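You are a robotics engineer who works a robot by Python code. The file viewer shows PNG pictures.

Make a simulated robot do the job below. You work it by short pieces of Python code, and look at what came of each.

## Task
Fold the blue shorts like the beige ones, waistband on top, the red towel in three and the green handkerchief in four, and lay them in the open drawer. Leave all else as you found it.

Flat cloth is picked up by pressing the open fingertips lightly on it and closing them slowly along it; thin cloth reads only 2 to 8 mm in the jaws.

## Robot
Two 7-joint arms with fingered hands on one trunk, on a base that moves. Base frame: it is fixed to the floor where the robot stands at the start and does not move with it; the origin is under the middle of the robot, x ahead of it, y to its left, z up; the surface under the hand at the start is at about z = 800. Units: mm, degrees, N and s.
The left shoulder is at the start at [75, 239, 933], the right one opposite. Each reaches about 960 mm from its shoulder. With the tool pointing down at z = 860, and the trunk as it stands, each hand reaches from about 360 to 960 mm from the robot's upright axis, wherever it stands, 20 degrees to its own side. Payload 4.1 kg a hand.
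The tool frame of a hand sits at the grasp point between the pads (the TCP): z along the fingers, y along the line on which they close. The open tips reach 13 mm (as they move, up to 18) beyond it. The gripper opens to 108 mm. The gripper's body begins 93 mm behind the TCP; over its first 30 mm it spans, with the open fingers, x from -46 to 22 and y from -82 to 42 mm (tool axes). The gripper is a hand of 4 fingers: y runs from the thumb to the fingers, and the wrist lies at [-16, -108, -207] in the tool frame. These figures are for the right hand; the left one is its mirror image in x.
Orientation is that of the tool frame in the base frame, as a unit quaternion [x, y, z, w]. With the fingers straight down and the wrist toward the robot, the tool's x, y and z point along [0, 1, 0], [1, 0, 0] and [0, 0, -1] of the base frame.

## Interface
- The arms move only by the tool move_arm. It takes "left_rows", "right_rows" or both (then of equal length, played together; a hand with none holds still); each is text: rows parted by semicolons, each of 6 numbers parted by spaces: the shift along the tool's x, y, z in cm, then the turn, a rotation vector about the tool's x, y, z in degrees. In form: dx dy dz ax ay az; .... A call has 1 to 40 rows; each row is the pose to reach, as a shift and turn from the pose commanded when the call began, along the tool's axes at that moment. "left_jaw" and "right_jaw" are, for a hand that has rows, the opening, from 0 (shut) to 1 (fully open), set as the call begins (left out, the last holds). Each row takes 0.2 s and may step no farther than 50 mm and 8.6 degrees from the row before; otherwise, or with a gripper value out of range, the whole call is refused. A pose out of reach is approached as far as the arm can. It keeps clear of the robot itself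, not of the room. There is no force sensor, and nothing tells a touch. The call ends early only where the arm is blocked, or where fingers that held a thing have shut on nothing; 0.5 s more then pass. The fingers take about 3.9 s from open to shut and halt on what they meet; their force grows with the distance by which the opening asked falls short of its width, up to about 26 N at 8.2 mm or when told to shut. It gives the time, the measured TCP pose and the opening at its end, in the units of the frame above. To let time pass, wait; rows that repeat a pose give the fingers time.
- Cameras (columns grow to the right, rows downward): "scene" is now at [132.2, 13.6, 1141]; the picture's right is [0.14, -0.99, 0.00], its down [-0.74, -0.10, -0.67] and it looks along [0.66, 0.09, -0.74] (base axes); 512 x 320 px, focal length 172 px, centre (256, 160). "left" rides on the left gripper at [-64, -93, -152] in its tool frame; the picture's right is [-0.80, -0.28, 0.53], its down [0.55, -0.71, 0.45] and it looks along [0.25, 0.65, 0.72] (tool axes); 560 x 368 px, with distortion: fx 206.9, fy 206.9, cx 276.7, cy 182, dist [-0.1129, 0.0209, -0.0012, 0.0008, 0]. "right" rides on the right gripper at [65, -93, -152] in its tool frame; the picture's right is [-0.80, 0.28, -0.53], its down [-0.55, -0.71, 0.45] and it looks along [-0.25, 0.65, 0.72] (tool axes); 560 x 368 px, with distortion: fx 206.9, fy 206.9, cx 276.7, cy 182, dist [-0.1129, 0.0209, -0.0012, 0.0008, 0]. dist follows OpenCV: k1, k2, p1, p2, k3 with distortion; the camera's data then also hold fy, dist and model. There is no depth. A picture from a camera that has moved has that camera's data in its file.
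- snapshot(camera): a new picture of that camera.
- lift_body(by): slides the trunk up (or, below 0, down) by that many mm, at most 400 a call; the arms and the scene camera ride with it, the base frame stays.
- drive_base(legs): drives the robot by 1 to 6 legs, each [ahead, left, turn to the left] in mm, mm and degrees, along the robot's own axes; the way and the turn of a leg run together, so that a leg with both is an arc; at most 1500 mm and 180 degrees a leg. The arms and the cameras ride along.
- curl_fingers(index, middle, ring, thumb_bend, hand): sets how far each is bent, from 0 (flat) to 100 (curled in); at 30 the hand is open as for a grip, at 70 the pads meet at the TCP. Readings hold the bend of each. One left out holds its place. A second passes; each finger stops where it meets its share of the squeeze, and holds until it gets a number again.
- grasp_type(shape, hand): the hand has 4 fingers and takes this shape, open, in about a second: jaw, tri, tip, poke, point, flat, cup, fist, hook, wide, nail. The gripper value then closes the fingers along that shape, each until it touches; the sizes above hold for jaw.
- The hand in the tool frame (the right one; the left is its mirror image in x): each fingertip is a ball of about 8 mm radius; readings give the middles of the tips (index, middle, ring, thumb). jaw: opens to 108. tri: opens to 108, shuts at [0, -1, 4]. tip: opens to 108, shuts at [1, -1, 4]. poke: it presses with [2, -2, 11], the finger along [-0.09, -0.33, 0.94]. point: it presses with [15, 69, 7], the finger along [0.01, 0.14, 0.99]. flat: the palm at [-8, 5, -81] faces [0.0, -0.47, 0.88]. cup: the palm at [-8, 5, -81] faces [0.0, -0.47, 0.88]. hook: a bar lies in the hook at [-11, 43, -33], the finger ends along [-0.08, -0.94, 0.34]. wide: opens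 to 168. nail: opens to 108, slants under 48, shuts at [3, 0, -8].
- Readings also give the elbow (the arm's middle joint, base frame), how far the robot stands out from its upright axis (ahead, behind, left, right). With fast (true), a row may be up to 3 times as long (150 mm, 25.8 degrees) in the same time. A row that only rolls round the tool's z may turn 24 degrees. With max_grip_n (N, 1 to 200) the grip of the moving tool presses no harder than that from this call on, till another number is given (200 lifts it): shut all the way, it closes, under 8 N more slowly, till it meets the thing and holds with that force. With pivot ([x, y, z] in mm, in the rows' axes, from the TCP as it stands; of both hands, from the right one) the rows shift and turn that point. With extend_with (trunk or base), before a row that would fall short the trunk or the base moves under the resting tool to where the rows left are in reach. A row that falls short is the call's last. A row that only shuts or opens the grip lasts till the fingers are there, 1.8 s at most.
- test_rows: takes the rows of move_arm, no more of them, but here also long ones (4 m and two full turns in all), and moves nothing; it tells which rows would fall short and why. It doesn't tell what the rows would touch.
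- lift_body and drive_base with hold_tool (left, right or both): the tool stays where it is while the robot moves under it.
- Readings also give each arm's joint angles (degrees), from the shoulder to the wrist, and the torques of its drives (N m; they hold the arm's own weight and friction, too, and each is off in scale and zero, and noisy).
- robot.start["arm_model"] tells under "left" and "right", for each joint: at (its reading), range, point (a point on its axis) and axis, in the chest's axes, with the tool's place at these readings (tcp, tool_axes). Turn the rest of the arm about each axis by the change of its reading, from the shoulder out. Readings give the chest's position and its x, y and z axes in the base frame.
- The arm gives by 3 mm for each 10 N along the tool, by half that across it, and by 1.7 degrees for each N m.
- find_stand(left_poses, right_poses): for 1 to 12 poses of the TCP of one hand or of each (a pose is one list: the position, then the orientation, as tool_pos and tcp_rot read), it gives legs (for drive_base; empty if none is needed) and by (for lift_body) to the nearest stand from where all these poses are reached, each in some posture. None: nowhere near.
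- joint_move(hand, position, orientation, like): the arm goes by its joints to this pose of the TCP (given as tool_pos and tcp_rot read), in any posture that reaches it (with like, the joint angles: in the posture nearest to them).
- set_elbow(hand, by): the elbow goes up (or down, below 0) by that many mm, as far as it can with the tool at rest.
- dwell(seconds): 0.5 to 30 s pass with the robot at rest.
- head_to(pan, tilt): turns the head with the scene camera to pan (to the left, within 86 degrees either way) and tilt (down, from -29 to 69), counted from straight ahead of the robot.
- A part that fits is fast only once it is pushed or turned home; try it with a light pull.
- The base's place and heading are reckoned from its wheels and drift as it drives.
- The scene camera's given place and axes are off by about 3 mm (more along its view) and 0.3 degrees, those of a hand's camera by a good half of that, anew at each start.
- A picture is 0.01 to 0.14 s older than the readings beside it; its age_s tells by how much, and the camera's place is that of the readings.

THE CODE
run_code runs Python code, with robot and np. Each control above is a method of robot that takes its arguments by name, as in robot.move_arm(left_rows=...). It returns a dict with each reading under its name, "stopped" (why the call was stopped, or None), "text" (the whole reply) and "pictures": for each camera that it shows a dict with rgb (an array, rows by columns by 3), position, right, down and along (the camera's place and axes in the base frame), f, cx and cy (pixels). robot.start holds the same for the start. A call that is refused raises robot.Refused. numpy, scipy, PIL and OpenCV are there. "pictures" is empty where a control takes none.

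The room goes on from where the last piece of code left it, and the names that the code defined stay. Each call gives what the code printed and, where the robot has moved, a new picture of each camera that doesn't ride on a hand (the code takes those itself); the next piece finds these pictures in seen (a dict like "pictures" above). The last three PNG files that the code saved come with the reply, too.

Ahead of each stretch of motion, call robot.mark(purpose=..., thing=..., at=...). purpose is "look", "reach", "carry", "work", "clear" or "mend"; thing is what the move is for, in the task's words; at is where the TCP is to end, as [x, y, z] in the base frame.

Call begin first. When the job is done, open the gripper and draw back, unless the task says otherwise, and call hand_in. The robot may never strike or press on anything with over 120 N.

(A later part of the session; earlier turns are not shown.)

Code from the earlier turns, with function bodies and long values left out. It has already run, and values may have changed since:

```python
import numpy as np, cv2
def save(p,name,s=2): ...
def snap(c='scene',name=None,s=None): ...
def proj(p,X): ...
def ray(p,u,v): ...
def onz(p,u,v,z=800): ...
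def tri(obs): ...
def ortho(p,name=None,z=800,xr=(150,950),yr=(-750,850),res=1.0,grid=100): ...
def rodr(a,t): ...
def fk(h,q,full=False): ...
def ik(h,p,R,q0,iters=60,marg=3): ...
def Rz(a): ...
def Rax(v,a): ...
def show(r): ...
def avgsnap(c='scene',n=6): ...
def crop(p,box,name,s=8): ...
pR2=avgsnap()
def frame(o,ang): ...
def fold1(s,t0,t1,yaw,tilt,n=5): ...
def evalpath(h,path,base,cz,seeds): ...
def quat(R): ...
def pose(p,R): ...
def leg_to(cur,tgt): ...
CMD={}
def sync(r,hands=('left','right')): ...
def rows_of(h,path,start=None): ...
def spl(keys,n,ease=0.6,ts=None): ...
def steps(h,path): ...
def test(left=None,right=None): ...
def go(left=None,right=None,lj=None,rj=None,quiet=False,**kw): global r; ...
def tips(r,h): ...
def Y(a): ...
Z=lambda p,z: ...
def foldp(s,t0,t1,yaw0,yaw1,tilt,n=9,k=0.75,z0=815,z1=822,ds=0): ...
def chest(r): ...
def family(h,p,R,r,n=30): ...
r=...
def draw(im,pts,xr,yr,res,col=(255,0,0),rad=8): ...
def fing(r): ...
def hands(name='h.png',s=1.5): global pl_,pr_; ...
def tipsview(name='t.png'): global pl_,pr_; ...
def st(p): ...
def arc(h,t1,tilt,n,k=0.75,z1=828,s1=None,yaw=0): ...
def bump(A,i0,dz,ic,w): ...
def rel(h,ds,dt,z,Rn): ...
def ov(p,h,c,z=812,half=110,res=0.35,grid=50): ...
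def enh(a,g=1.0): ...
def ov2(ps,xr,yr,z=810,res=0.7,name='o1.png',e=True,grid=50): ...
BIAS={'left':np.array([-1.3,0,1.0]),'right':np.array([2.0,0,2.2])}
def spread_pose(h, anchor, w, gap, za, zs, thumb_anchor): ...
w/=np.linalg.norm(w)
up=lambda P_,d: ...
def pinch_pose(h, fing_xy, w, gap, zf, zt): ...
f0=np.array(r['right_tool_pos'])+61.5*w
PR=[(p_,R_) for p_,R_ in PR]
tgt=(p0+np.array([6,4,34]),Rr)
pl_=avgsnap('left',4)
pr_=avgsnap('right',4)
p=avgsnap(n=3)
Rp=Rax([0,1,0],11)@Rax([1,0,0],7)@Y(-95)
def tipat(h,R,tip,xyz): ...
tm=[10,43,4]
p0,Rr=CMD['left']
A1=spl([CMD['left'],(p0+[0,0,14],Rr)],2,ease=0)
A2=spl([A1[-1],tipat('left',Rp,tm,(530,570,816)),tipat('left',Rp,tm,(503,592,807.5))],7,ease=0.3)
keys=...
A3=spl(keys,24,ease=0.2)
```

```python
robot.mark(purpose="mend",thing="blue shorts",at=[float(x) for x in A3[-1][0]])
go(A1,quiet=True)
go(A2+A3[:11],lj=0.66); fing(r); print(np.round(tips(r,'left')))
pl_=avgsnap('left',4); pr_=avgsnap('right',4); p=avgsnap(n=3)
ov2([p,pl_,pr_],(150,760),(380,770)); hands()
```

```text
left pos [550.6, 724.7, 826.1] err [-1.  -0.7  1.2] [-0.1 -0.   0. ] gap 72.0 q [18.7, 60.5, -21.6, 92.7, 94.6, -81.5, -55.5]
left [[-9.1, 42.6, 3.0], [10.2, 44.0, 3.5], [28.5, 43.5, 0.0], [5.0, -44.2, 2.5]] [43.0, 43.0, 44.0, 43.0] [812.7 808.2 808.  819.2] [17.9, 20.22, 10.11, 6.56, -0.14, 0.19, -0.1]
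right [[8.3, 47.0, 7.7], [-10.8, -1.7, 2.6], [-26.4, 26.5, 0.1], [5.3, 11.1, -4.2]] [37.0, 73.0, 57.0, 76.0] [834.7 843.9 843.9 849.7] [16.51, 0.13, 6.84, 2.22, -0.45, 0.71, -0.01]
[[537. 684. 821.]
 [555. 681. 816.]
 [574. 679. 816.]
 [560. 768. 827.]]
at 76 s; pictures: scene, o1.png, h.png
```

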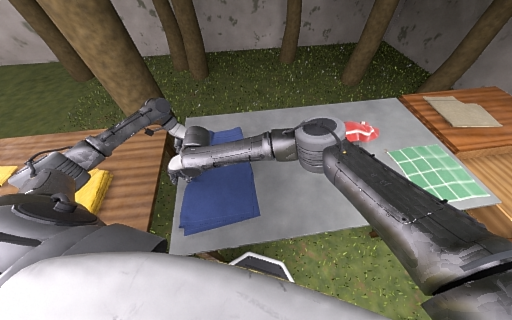

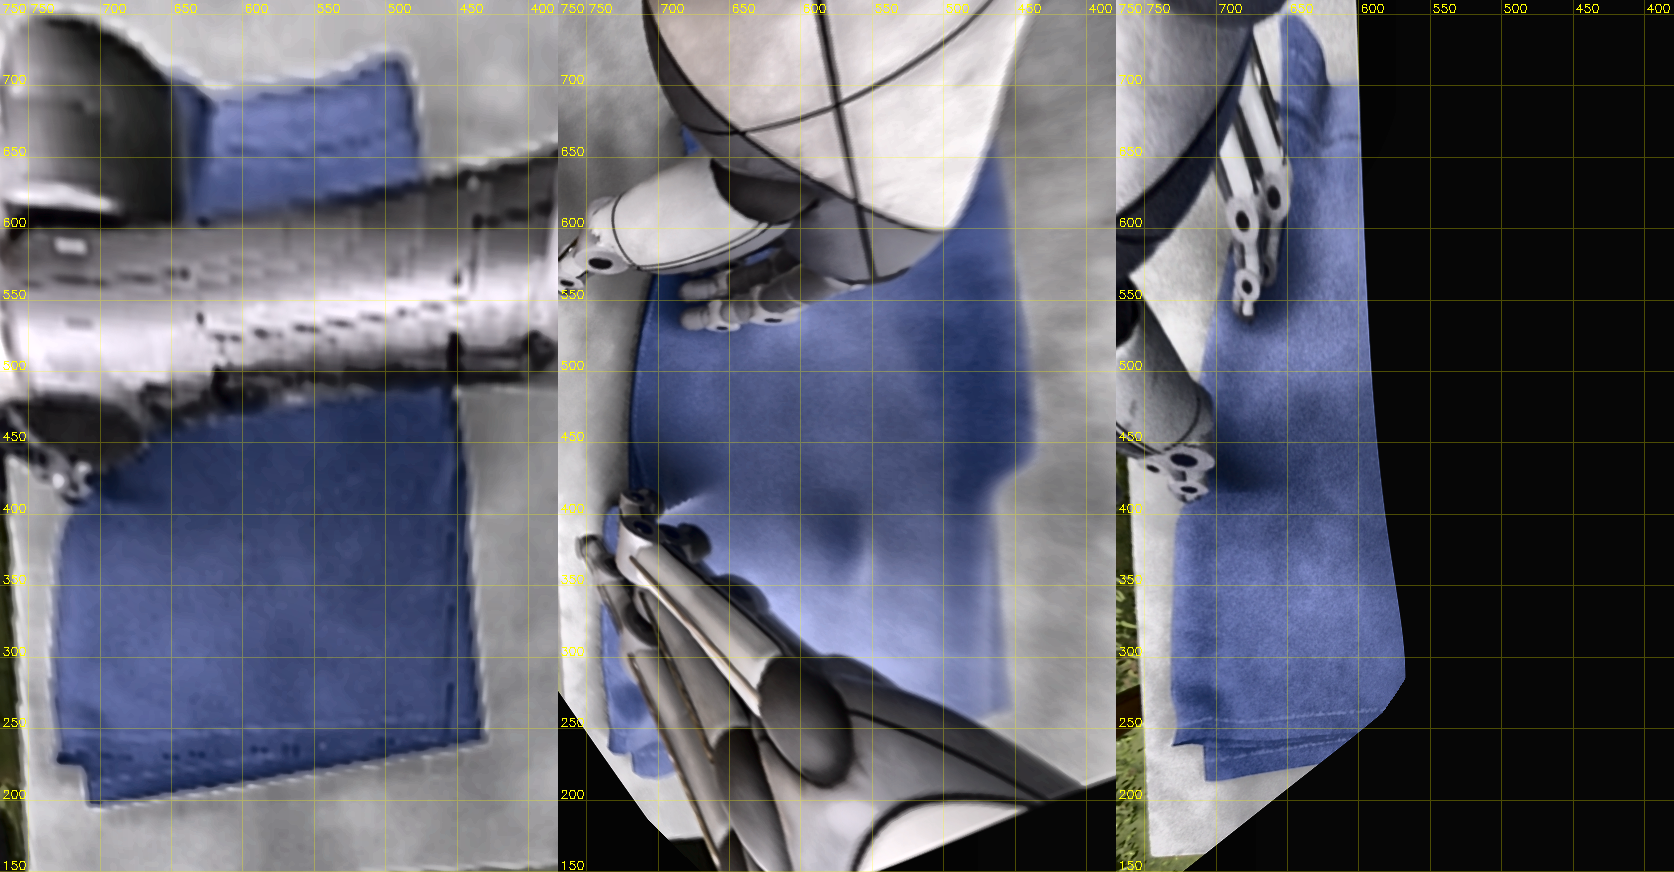

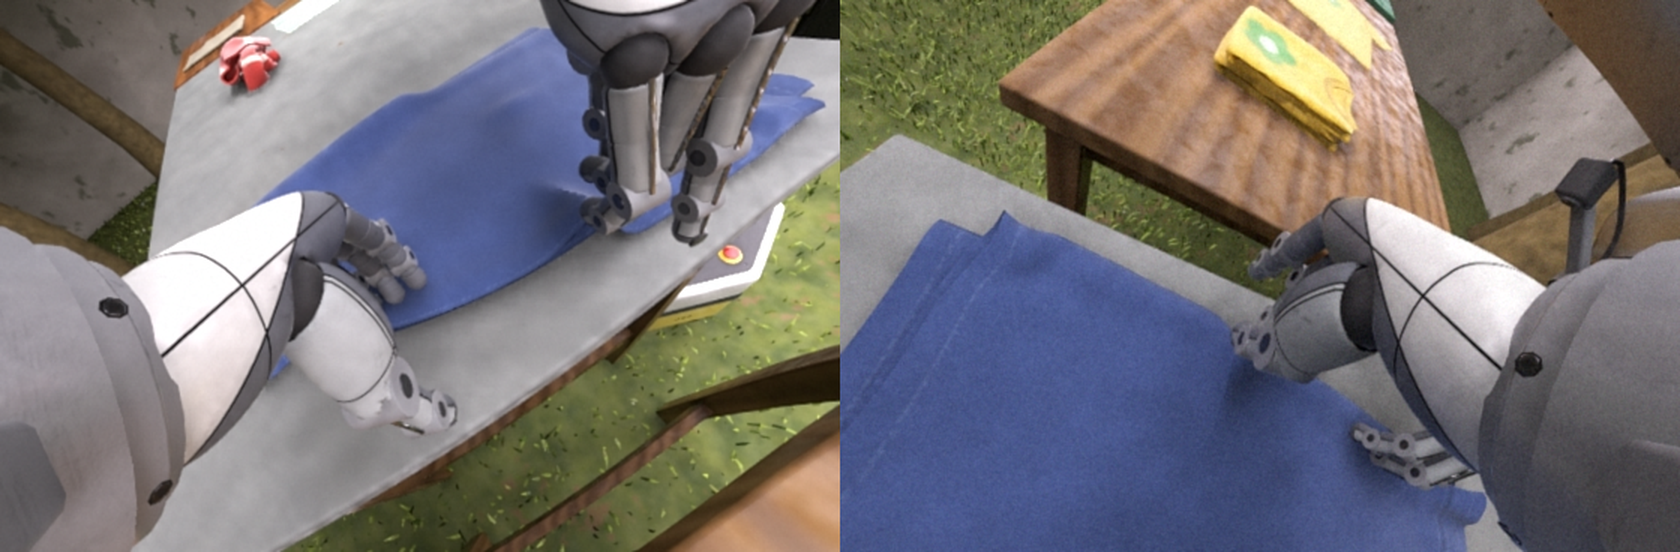

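```python
go(A3[11:])
p0,Rr=CMD['right']; pL0,RL0=CMD['left']
robot.mark(purpose="clear",thing="blue shorts",at=[float(x) for x in p0+[-14,-10,-28]])
go(spl([CMD['left'],(pL0+[0,3,35],RL0),(pL0+[-30,-10,70],Y(-80))],6),spl([CMD['right'],(p0+[-16,-10,-28],Rr)],6))
p0,Rr=CMD['right']
b=[(p0,Rr)]*2+spl([CMD['right'],(p0+[0,8,6],Rr),(p0+[0,8,50],Rr)],6)
go(None,b,rj=0.45); fing(r)
pl_=avgsnap('left',4); pr_=avgsnap('right',4); p=avgsnap(n=3)
ov2([p,pl_,pr_],(150,760),(380,770)); hands()
```

```text
left pos [708.9, 702.1, 826.0] err [-0.1 -0.8 -0.4] [-0.1 -0.  -0.1] gap 71.4 q [57.8, 39.8, -33.4, 20.8, 89.5, -90.0, -88.9]
left pos [677.1, 693.1, 897.1] err [-1.9  0.2  0.7] [ 0.2 -0.1 -0.2] gap 71.4 q [27.4, 55.2, -13.5, 84.6, 85.9, -76.7, -48.7]
right pos [387.9, 693.9, 827.4] err [ 2.  -0.5  2.2] [0.4 0.3 0. ] gap 25.3 q [77.5, -10.1, -95.2, 80.1, 68.2, -40.5, 9.5]
right pos [387.4, 701.7, 877.7] err [ 1.5 -0.7  2.5] [0.4 0.3 0. ] gap 49.6 q [81.6, -8.9, -90.7, 84.2, 69.8, -44.3, 11.6]
left [[-8.2, 43.0, 4.0], [10.6, 43.5, 5.1], [28.5, 43.5, 0.0], [5.0, -44.2, 2.5]] [44.0, 44.0, 44.0, 43.0] [884.8 883.8 888.9 886.7] [21.61, 20.23, 9.8, 8.09, -0.21, 0.66, 0.05]
right [[8.5, 32.7, 3.8], [-9.2, 31.6, 3.7], [-26.8, 31.3, 1.0], [-3.2, -32.7, 2.7]] [52.0, 52.0, 52.0, 51.0] [863.2 863.3 865.9 869.8] [16.76, 1.15, 7.19, 2.15, -0.47, 0.66, -0.06]
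at 88 s; pictures: scene, o1.png, h.png
```

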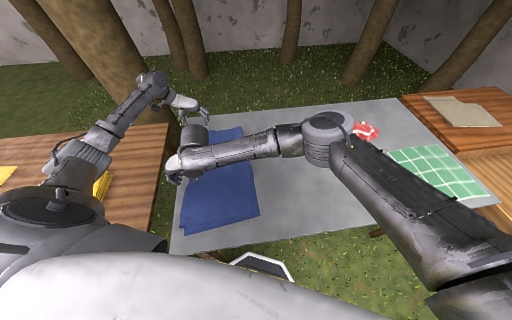

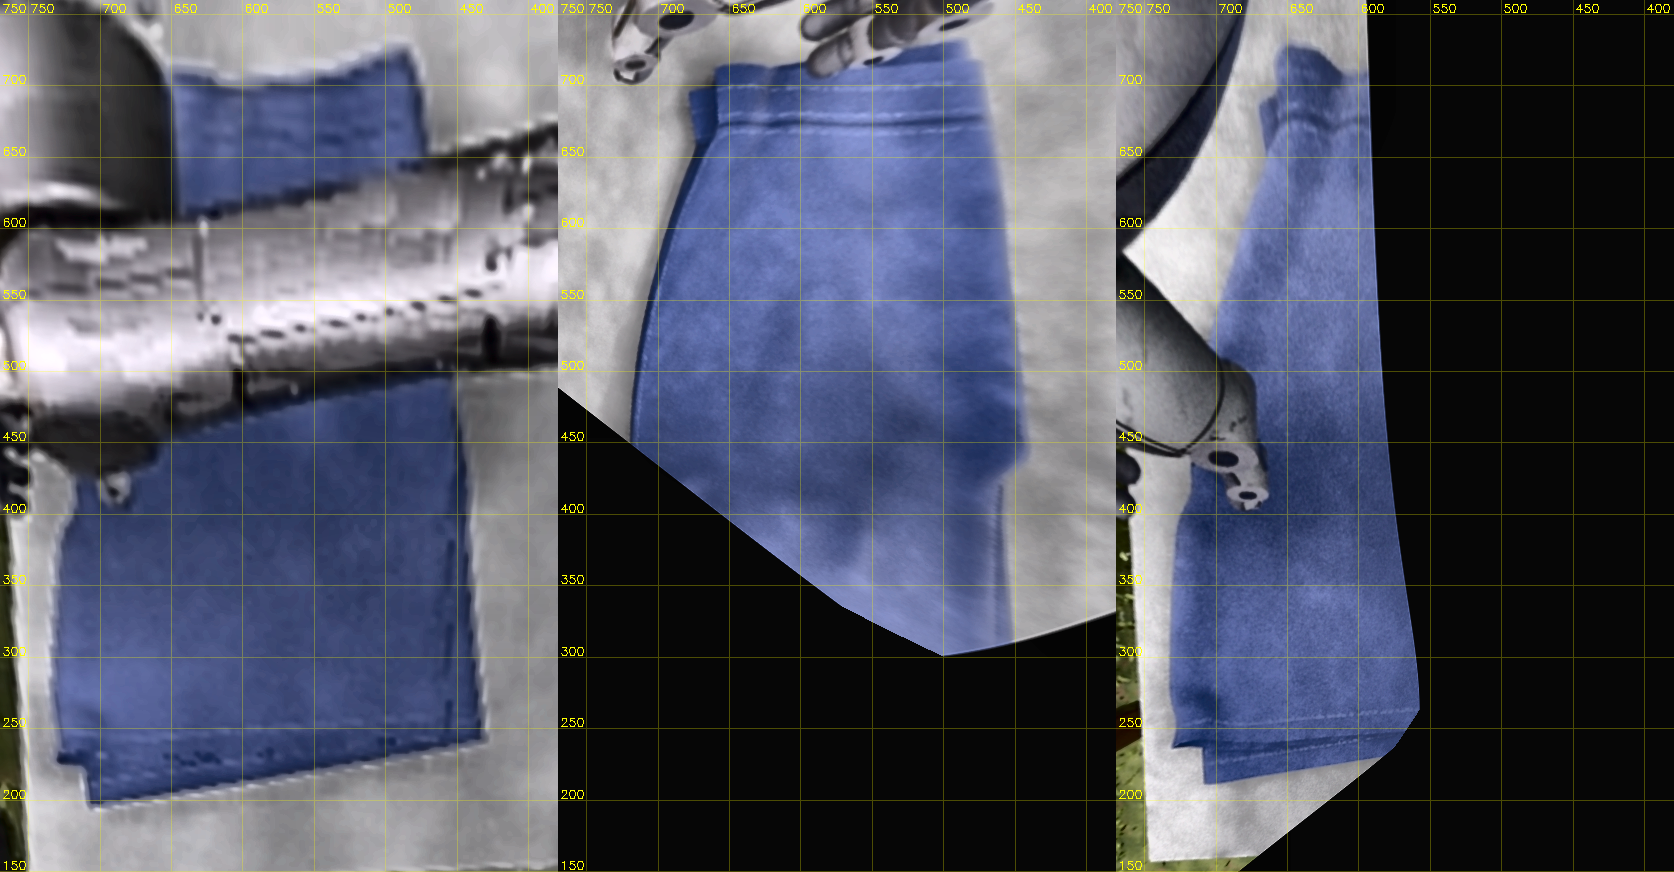

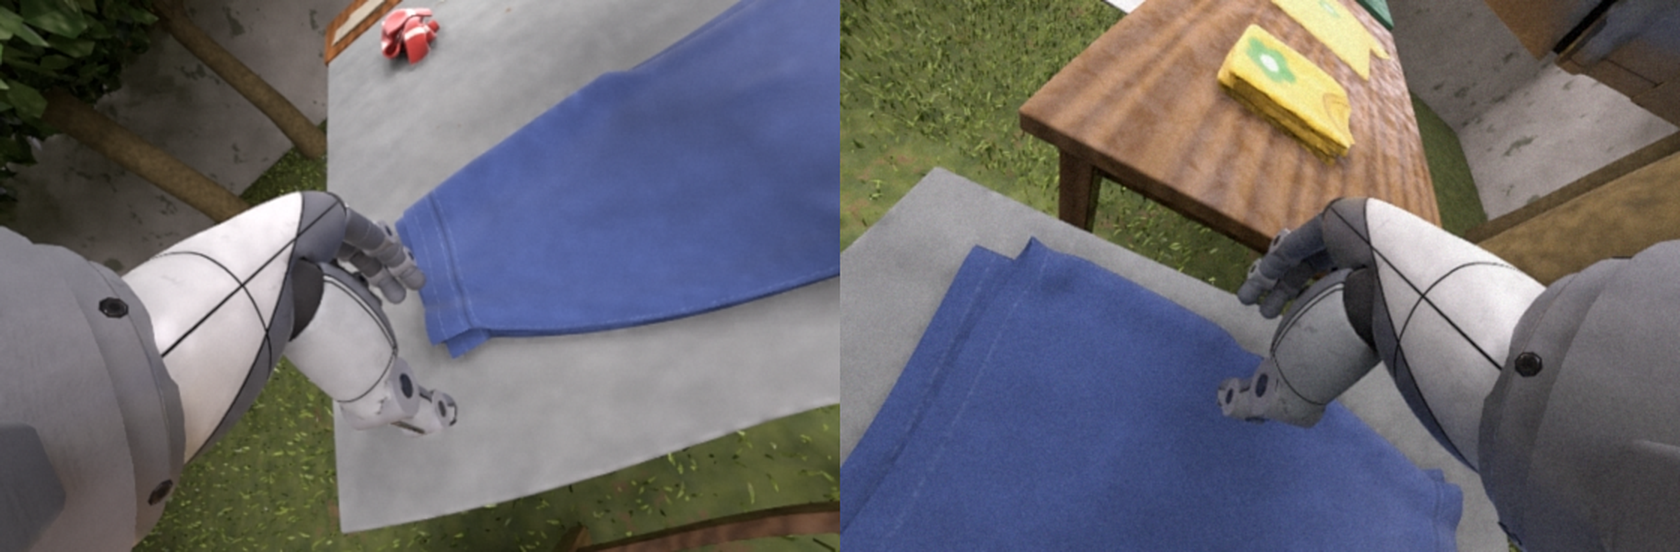

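```python
p=avgsnap(n=8)
ov2([pR2,p],(560,960),(-1020,-600),z=810,res=0.5,name='o1.png')
crop(p,(412,85,512,140),'c1.png',14)
```

```text
at 88 s; pictures: o1.png, c1.png
```

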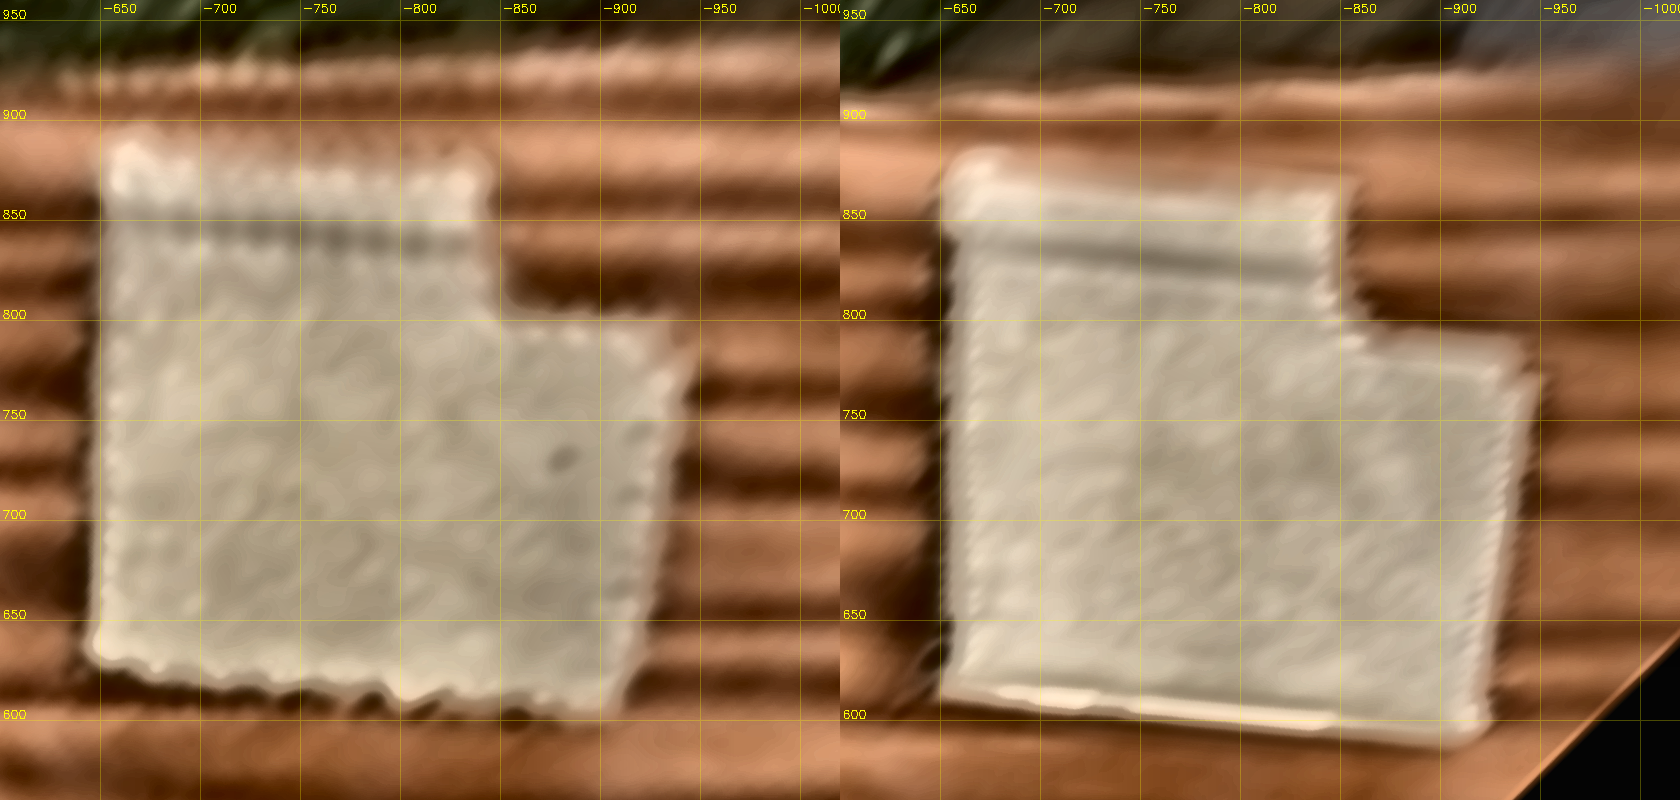

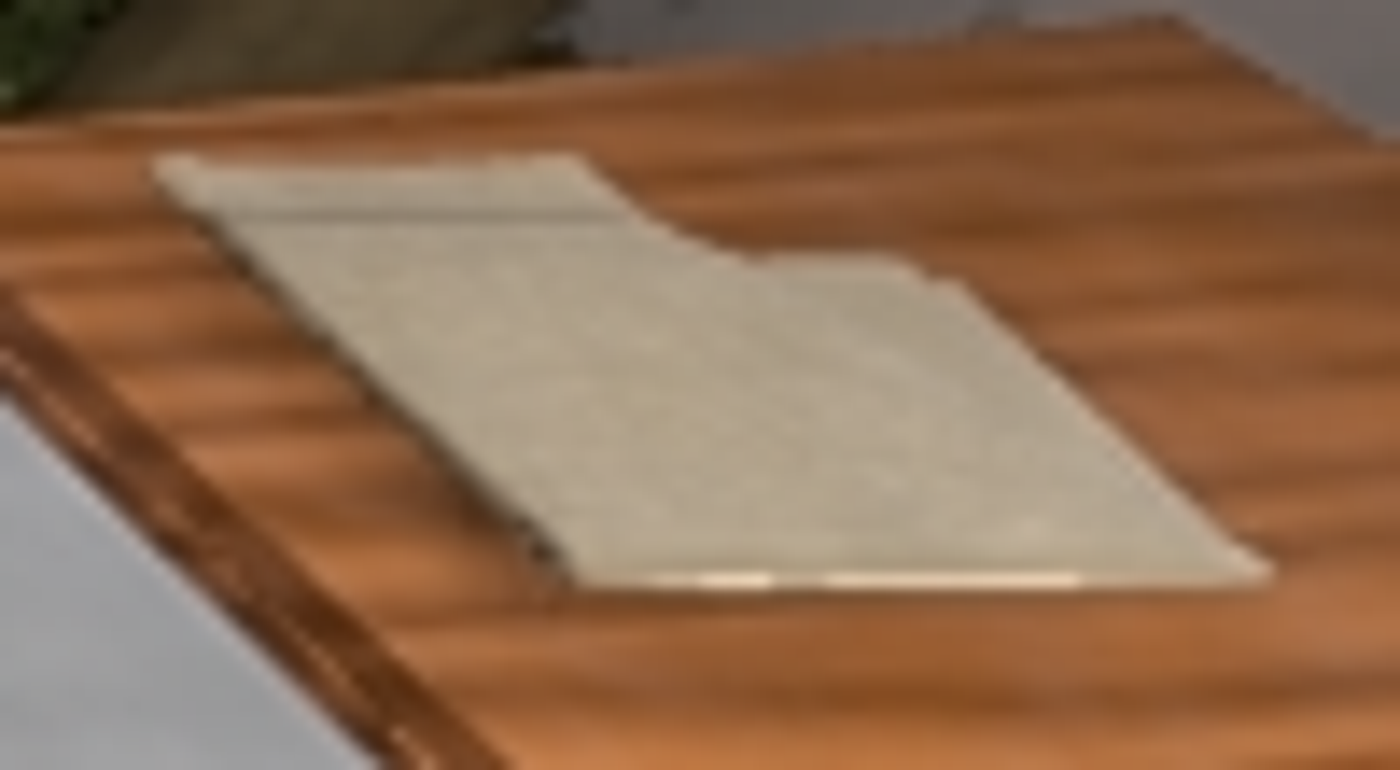

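```python
S,su,sv=frame((450.5,582),4.1)
RG=Y(4.1)
gl=S(0,98,0); gr=S(0,-98,0)
a=spl([CMD['left'],(np.array([600,715,905.]),Y(-45)),(Z(gl,845),RG)],16)
b=spl([CMD['right'],(np.array([420,560,900.]),Y(35)),(Z(gr,845),RG)],13); b+= [b[-1]]*3
def both(keys,half=98):
    L=[];Rr=[]
    for s,t,z,tilt in keys:
        Rk=Rax(sv,-tilt)@RG
        L.append((S(s,t+half,z),Rk)); Rr.append((S(s,t-half,z),Rk))
    return L,Rr
keys=[(0,0,813,0),(60,-15,900,0),(130,-35,980,5),(200,-50,1035,10),(130,-50,965,18),(40,-50,890,28),(-55,-50,830,35)]
L,Rr=both(keys); print(L[-1][1][:,2])
_=test(a+L,b+Rr)
```

```text
[ 0.57210853  0.04100925 -0.81915204]
L step [117.2  10. ]
R step [117.2  10. ]
every row is in reach
left fingertips at the last pose, as now bent (base frame): [[429.0, 620.0, 852.0], [428.0, 638.0, 851.0], [425.0, 656.0, 856.0], [356.0, 628.0, 803.0]]
right fingertips at the last pose, as now bent (base frame): [[435.0, 441.0, 847.0], [436.0, 423.0, 847.0], [436.0, 405.0, 849.0], [382.0, 425.0, 810.0]]
at 88 s; pictures: scene
```

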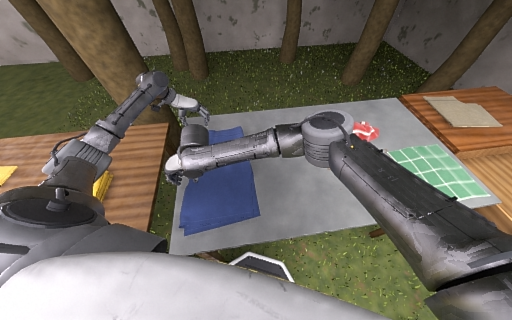

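```python
robot.mark(purpose="reach",thing="blue shorts",at=[float(x) for x in Z(gl,845)])
print(steps('left',a),steps('right',b))
go(a,b,lj=0.5,rj=0.5); fing(r)
pl_=avgsnap('left',4); pr_=avgsnap('right',4); p=avgsnap(n=3)
ov2([p,pl_,pr_],(150,760),(380,770),z=807); hands()
print(np.round(tips(r,'left')),np.round(tips(r,'right')))
```

```text
(np.float64(22.664338965981823), np.float64(7.024628824466917)) (np.float64(23.876319971617697), np.float64(8.053675002118567))
left pos [441.5, 679.4, 846.4] err [-2.  -0.3  1.4] [0.2 0.1 0. ] gap 55.0 q [-12.4, 31.3, -16.8, 135.6, -2.9, -88.5, 51.4]
right pos [458.2, 483.5, 846.9] err [ 0.7 -0.8  1.9] [-0.   0.2  0. ] gap 53.4 q [59.1, 10.4, -87.5, 100.6, 19.5, -78.8, 84.6]
left [[-9.8, 35.7, 3.4], [9.8, 35.2, 3.8], [27.1, 34.8, 0.7], [2.7, -34.6, 2.5]] [50.0, 50.0, 50.0, 49.0] [834.9 834.6 837.8 836. ] [6.24, 9.44, 4.79, 11.94, -1.12, 0.65, -0.03]
right [[8.8, 34.6, 4.3], [-8.7, 35.2, 3.7], [-26.7, 34.8, 1.5], [-3.2, -34.1, 3.0]] [50.0, 50.0, 50.0, 51.0] [834.5 835.1 837.3 836. ] [17.52, -1.51, 6.23, 4.97, -0.97, 0.19, -0.07]
[[478. 672. 843.]
 [476. 692. 843.]
 [474. 709. 846.]
 [407. 680. 844.]] [[492. 495. 843.]
 [494. 477. 843.]
 [495. 459. 845.]
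 [424. 478. 844.]]
at 92 s; pictures: scene, o1.png, h.png
```

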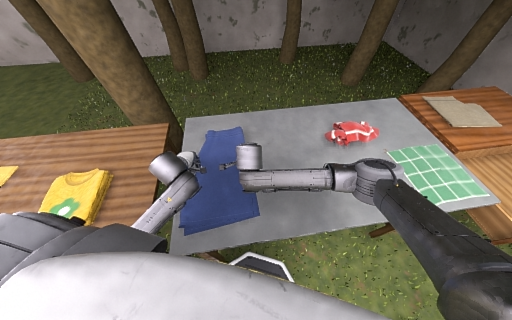

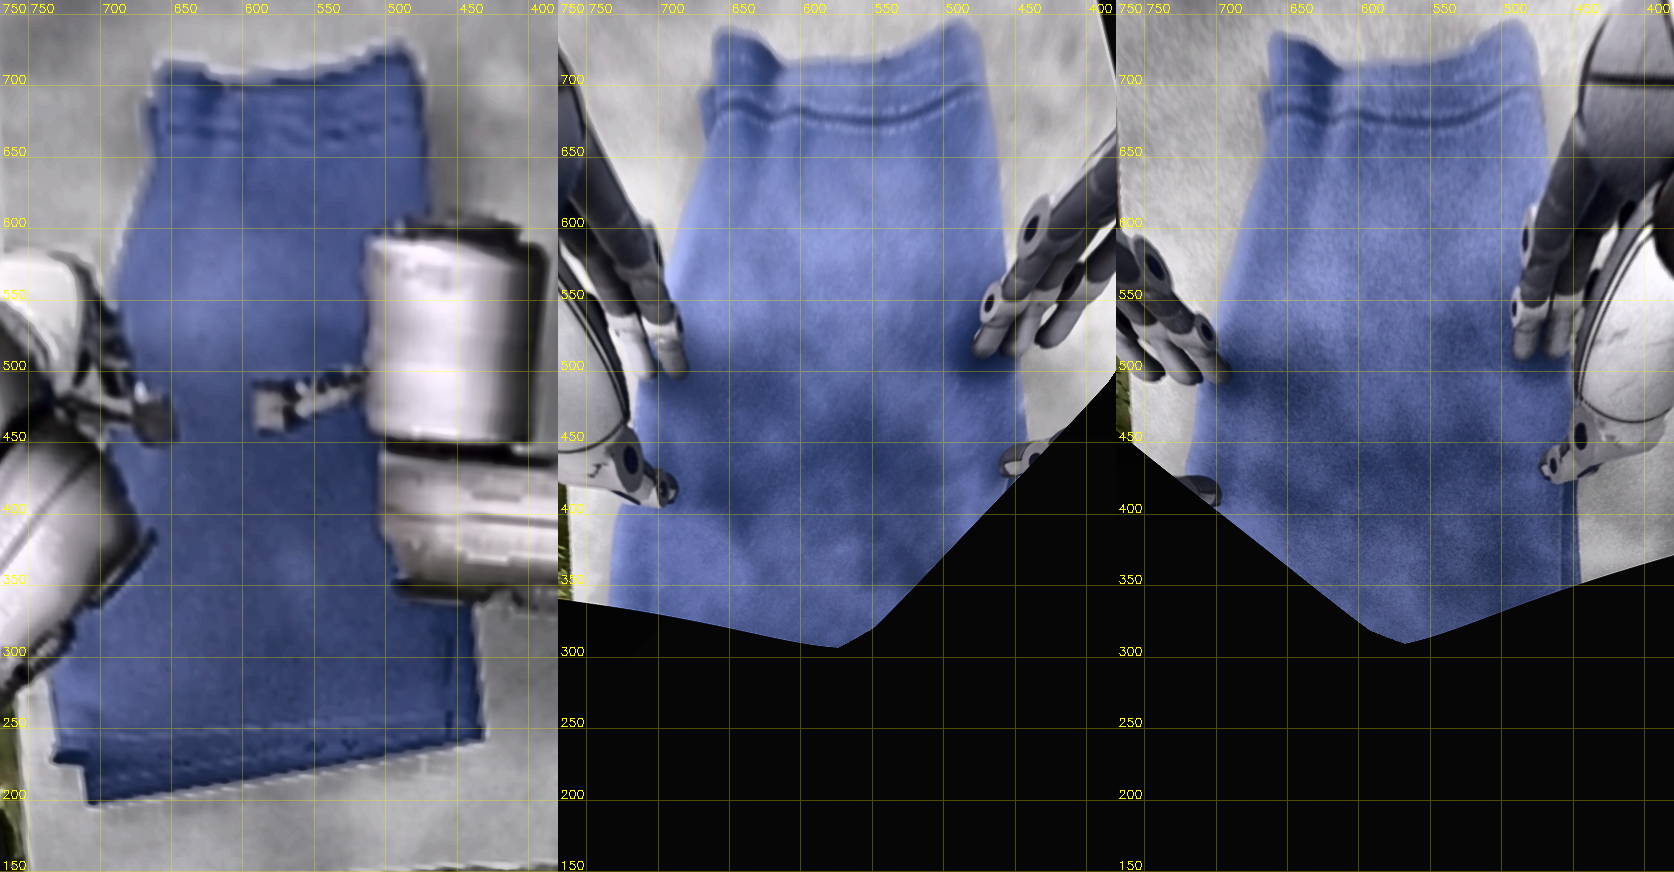

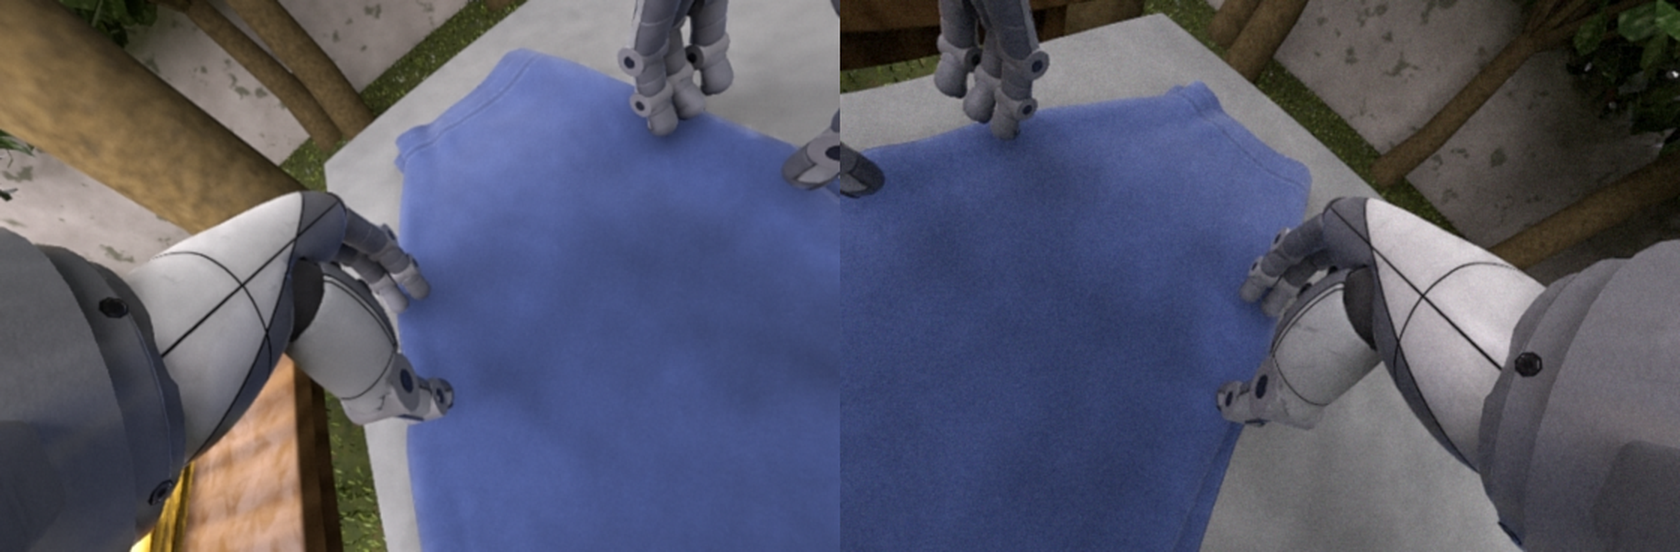

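```python
RG1=Rax(sv,-1)@RG
robot.mark(purpose="work",thing="blue shorts",at=[float(x) for x in Z(gl,812)])
go(spl([CMD['left'],(Z(gl,812),RG1)],5,ease=1),spl([CMD['right'],(Z(gr,811.8),RG1)],5,ease=1)); fing(r)
go([CMD['left']]*3,[CMD['right']]*3,lj=0,rj=0); fing(r)
hands()
```

```text
left pos [441.0, 679.4, 815.2] err [-2.5 -0.3  3.2] [-0.   0.2 -0.1] gap 55.0 q [-14.7, 29.9, -17.9, 131.0, -6.0, -81.6, 51.7]
right pos [458.5, 483.4, 816.3] err [ 1.  -0.9  4.5] [0.1 0.2 0. ] gap 53.8 q [56.4, 9.6, -89.5, 96.8, 15.5, -75.2, 85.1]
left [[-9.8, 35.7, 3.4], [9.8, 35.2, 3.8], [27.1, 34.8, 0.7], [2.7, -34.6, 2.5]] [50.0, 50.0, 50.0, 50.0] [804.3 803.9 807.  804.2] [4.37, 7.65, 3.22, 10.98, -0.51, 0.53, 0.0]
right [[8.8, 34.6, 4.3], [-10.3, 34.4, 4.5], [-26.7, 34.8, 1.5], [-3.2, -34.1, 3.0]] [50.0, 50.0, 50.0, 50.0] [804.5 804.3 807.2 804.8] [14.97, -2.43, 4.1, 4.01, -0.07, 0.45, -0.09]
left pos [441.4, 679.0, 817.6] err [-2.1 -0.7  5.6] [-0.1  0.1 -0.1] gap 0.0 q [-14.5, 29.9, -17.8, 131.2, -5.7, -81.9, 51.7]
right pos [458.4, 484.8, 817.9] err [0.9 0.5 6.1] [0.4 0.1 0.1] gap 0.0 q [56.4, 9.6, -89.4, 96.8, 15.5, -75.2, 85.1]
left [[-10.5, 2.6, 3.5], [11.1, 2.9, 5.0], [26.9, 1.1, 0.5], [1.0, -17.7, 3.7]] [70.0, 71.0, 71.0, 64.0] [806.2 804.6 809.1 805.6] [1.58, 7.27, 2.59, 7.49, -0.22, -0.47, -0.12]
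right [[8.8, 1.8, 4.2], [-14.5, 1.8, 3.8], [-26.1, -0.9, -0.1], [-0.2, -17.5, 2.0]] [70.0, 71.0, 72.0, 64.0] [805.8 806.  809.8 807.6] [14.02, -0.23, 3.22, 3.2, 0.24, -0.02, -0.2]
at 97 s; pictures: scene, h.png
```

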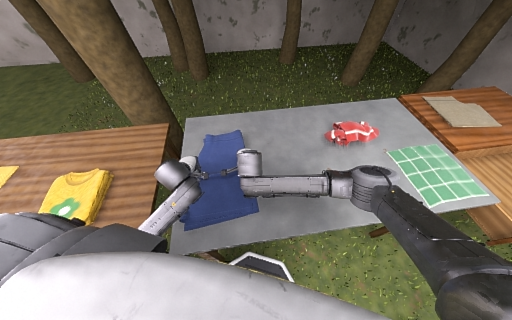

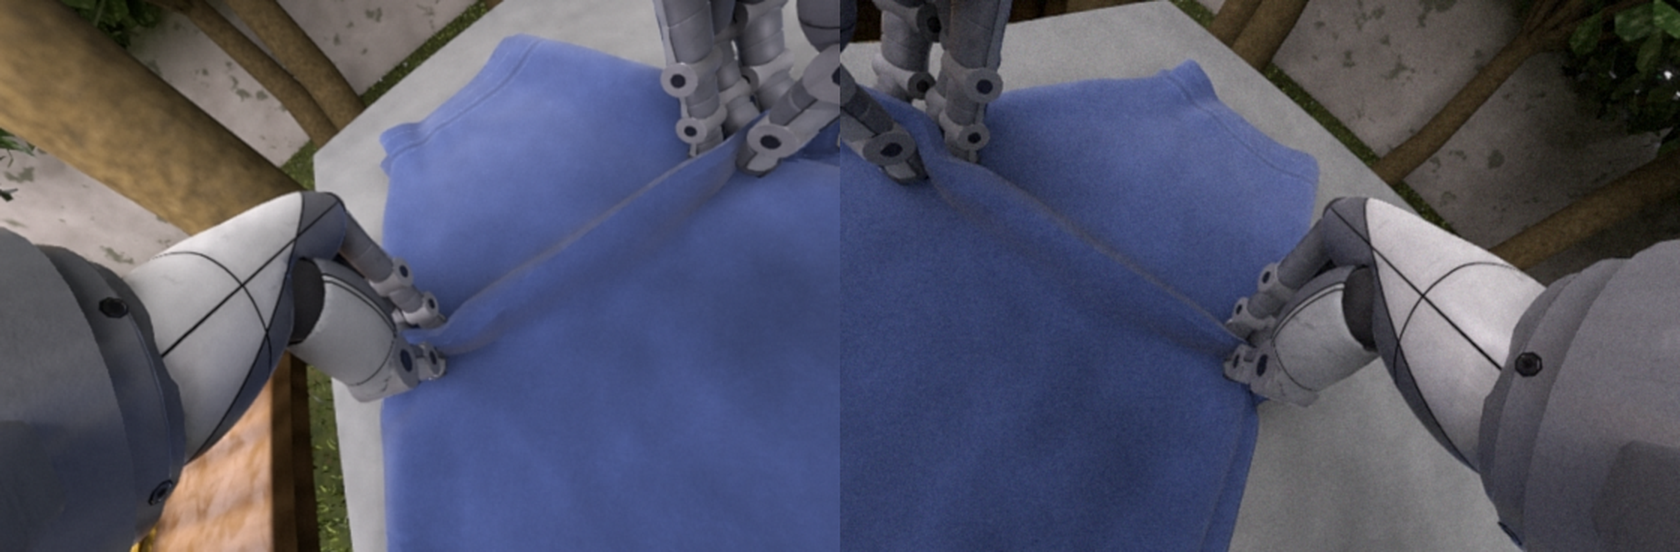

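```python
keys=[(0,0,812,1),(15,-3,850,1),(60,-15,910,2),(130,-35,985,5),(195,-50,1035,10)]
L,Rr=both(keys); UL=spl(L,18); UR=spl(Rr,18)
robot.mark(purpose="work",thing="blue shorts",at=[float(x) for x in UL[-1][0]])
go(UL[:8],UR[:8]); fing(r); hands()
p=avgsnap(n=3); crop(p,(150,100,300,250),'c1.png',6)
```

```text
left pos [511.0, 667.0, 921.4] err [-1.7 -0.4  1.7] [0.1 0.3 0.4] gap 0.0 q [1.8, 33.9, -12.3, 135.2, 5.3, -99.4, 50.2]
right pos [528.2, 471.1, 922.2] err [ 1.5 -0.8  2.5] [ 0.3  0.2 -0.1] gap 0.0 q [66.8, 11.3, -80.3, 97.2, 26.8, -77.1, 79.3]
left [[-10.2, 1.9, 4.4], [6.9, 2.9, 5.9], [26.9, 1.1, 0.5], [1.0, -17.7, 3.7]] [70.0, 71.0, 71.0, 64.0] [909.1 907.6 913.  909.1] [11.33, 10.47, 6.05, 10.61, -1.19, 0.89, -0.08]
right [[9.3, 0.3, 4.2], [-7.5, 2.2, 4.9], [-27.9, 1.5, -0.1], [-0.1, -17.3, 3.6]] [70.0, 71.0, 71.0, 65.0] [910.1 909.3 914.2 909.9] [20.15, 0.67, 6.67, 3.8, -1.04, 0.23, -0.04]
at 100 s; pictures: scene, h.png, c1.png
```

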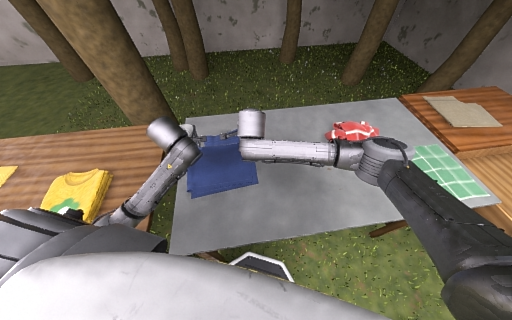

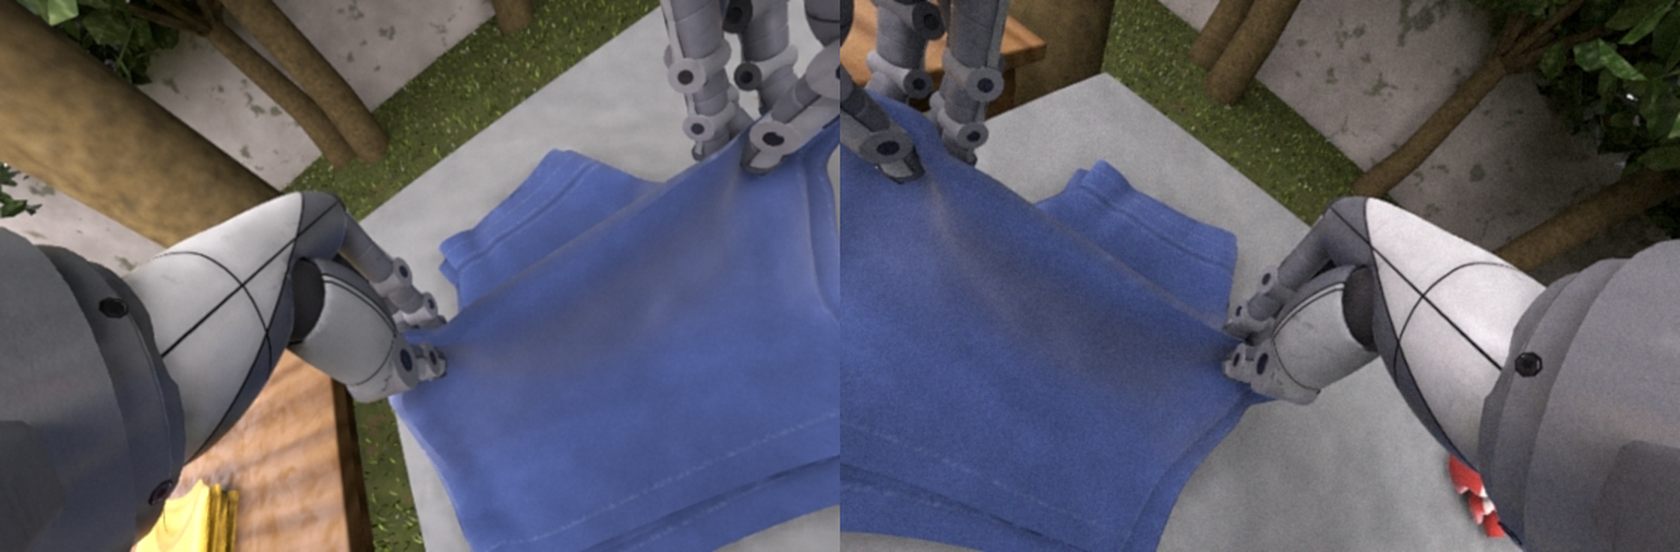

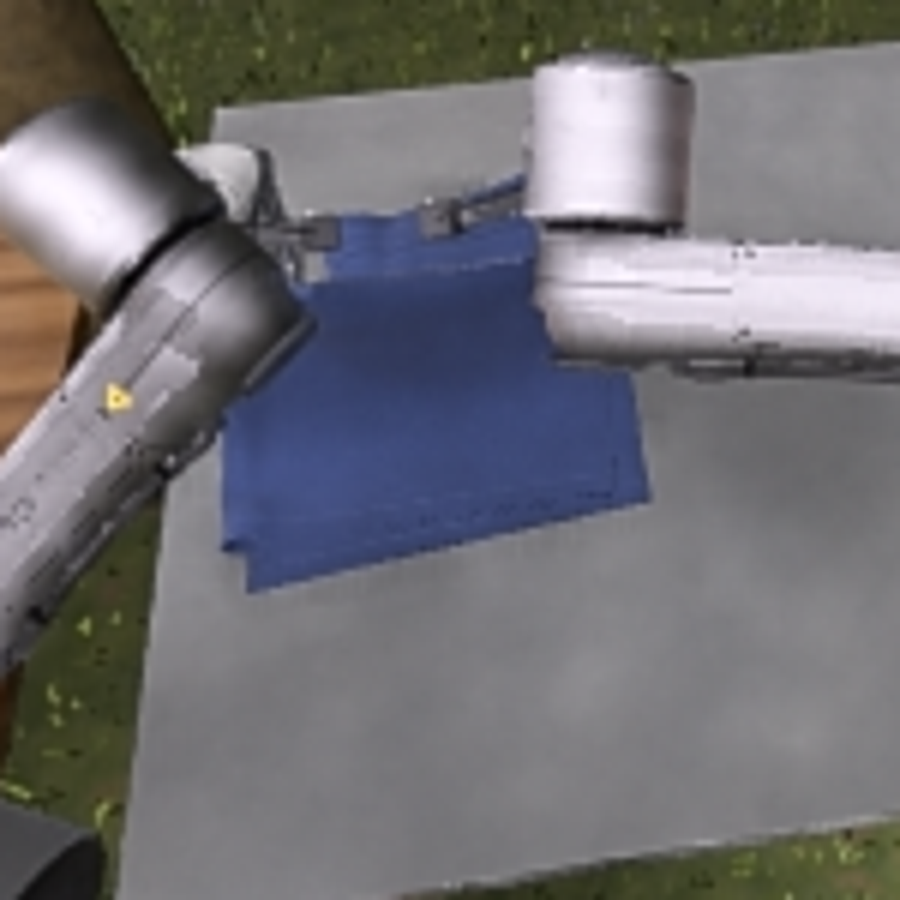

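```python
UL2=[(p_-[0,0,8*i/9],R_) for i,(p_,R_) in enumerate(UL[8:])]; UR2=[(p_-[0,0,8*i/9],R_) for i,(p_,R_) in enumerate(UR[8:])]
go(UL2,UR2); hands()
p=avgsnap(n=3); crop(p,(150,70,300,220),'c1.png',6)
```

```text
left pos [640.2, 644.2, 1028.0] err [-1.4  0.4  1. ] [-0.2  0.1  0.1] gap 0.0 q [22.2, 37.7, -9.8, 122.7, 10.7, -100.1, 47.9]
right pos [657.4, 447.1, 1028.6] err [ 1.8 -1.2  1.6] [ 0.2  0.3 -0.2] gap 0.0 q [77.5, 9.7, -72.7, 79.7, 33.0, -66.9, 68.6]
at 104 s; pictures: scene, h.png, c1.png
```

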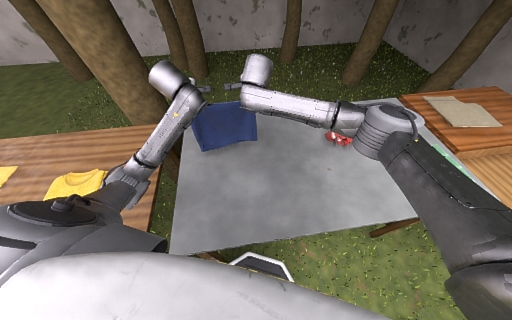

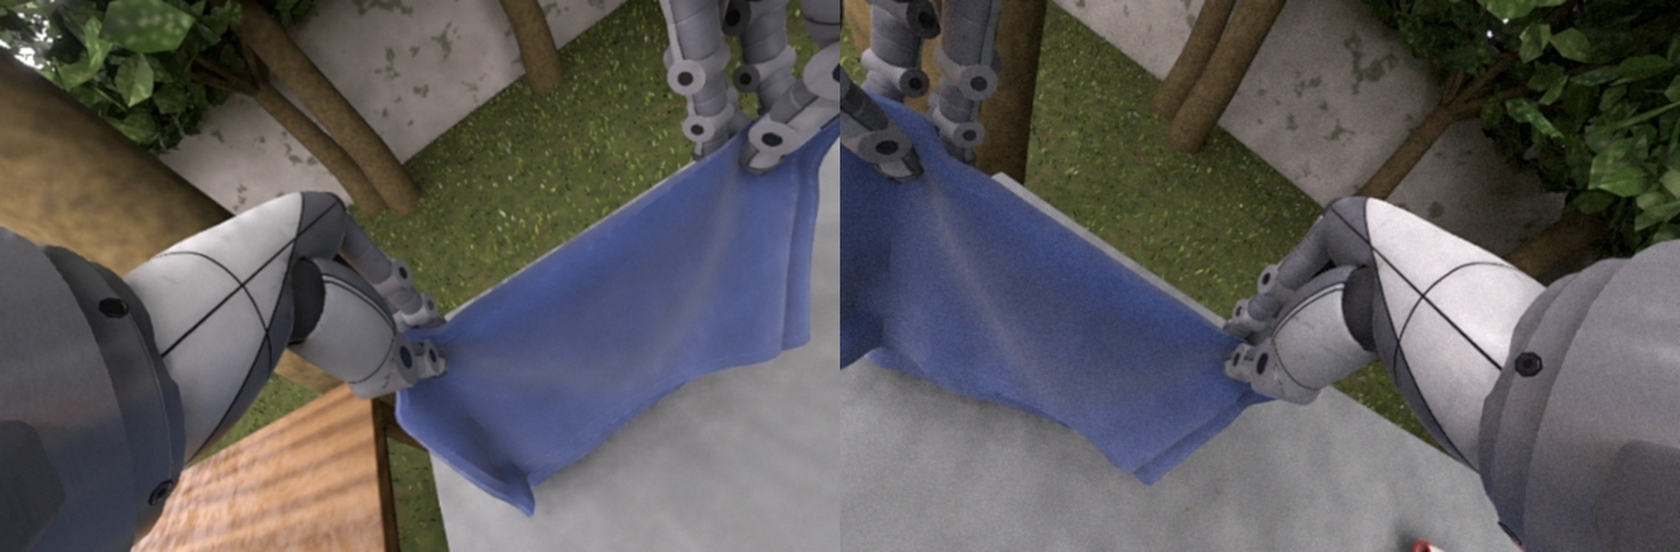

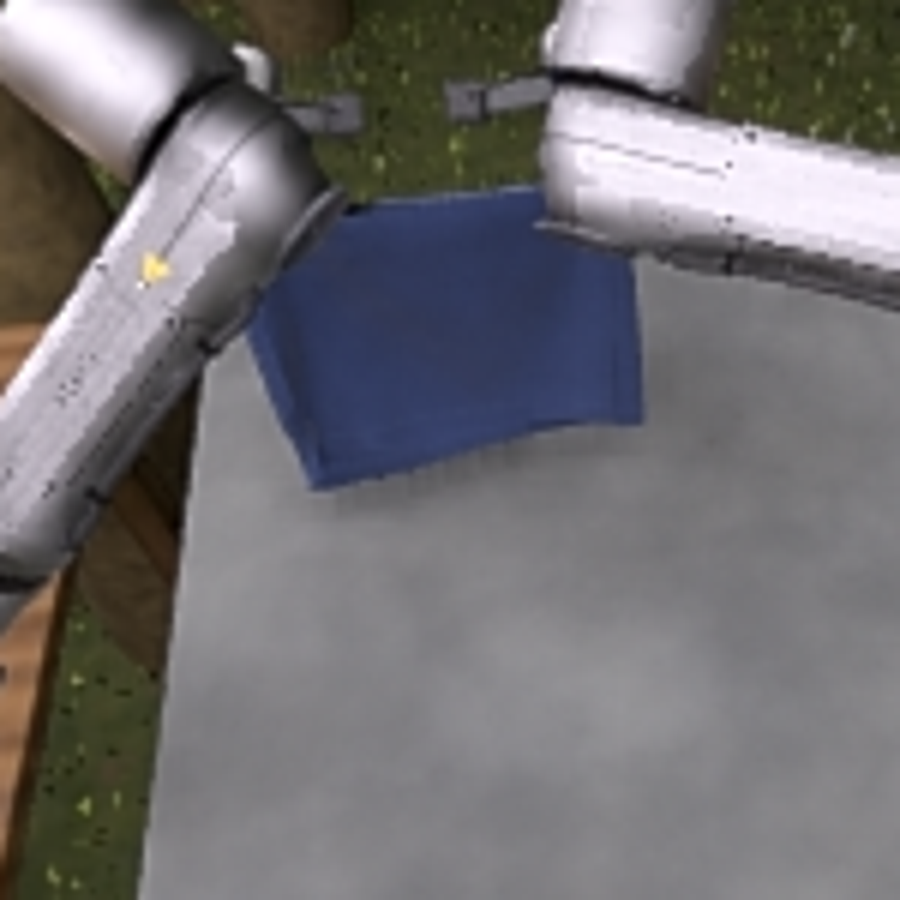

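```python
print('outer',tri([(pl_,532/1.5,515/1.5),(p,150+312/6,70+488/6)]))
print('inner',tri([(pl_,809/1.5,343/1.5),(pr_,(1147-840)/1.5,484/1.5),(p,150+645/6,70+422/6)]))
print('mid',tri([(pl_,690/1.5,382/1.5),(p,150+570/6,70+424/6)]))
```

```text
outer (array([561.10813244, 672.15946502, 826.23008747]), [array([ 1. , -0.3]), array([-0.3, -0. ])])
inner (array([609.71982446, 406.96614133, 818.25174993]), [array([-0.9, -0.2]), array([1.8, 0.8]), array([-0.4,  0.2])])
mid (array([630.03332651, 478.84432415, 791.88510073]), [array([ 6.3, -7.2]), array([-2.3,  1.3])])
at 104 s; pictures: none, as the robot has not moved
```

```python
keys=[(175,-52,1008,16),(95,-62,1003,22),(20,-72,968,27),(-45,-82,903,32),(-110,-90,830,35)]
L,Rr=both(keys); DL=spl([CMD['left']]+L,22,ease=0.3); DR=spl([CMD['right']]+Rr,22,ease=0.3)
t=test(DL,DR)
if t['text'].startswith('every'):
    robot.mark(purpose="work",thing="blue shorts",at=[float(x) for x in DL[-1][0]])
    go(DL[:12],DR[:12]); hands()
    p=avgsnap(n=3); crop(p,(150,70,300,220),'c1.png',6)
```

```text
L step [21.3  2.4]
R step [21.3  2.4]
every row is in reach
left fingertips at the last pose, as now bent (base frame): [[345.0, 573.0, 828.0], [345.0, 589.0, 828.0], [338.0, 609.0, 831.0], [327.0, 581.0, 818.0]]
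right fingertips at the last pose, as now bent (base frame): [[358.0, 396.0, 829.0], [362.0, 379.0, 828.0], [358.0, 358.0, 832.0], [344.0, 386.0, 819.0]]
left pos [454.3, 606.2, 959.1] err [-1.8 -0.4  0.7] [-0.2  0.2 -0.1] gap 0.0 q [-5.7, 30.2, -34.8, 141.3, -37.2, -88.2, 59.8]
right pos [471.3, 410.2, 960.2] err [ 1.2 -0.9  1.8] [-0.1  0.1 -0.3] gap 0.0 q [55.6, 23.8, -86.7, 117.0, -11.2, -80.5, 88.5]
at 108 s; pictures: scene, h.png, c1.png
```

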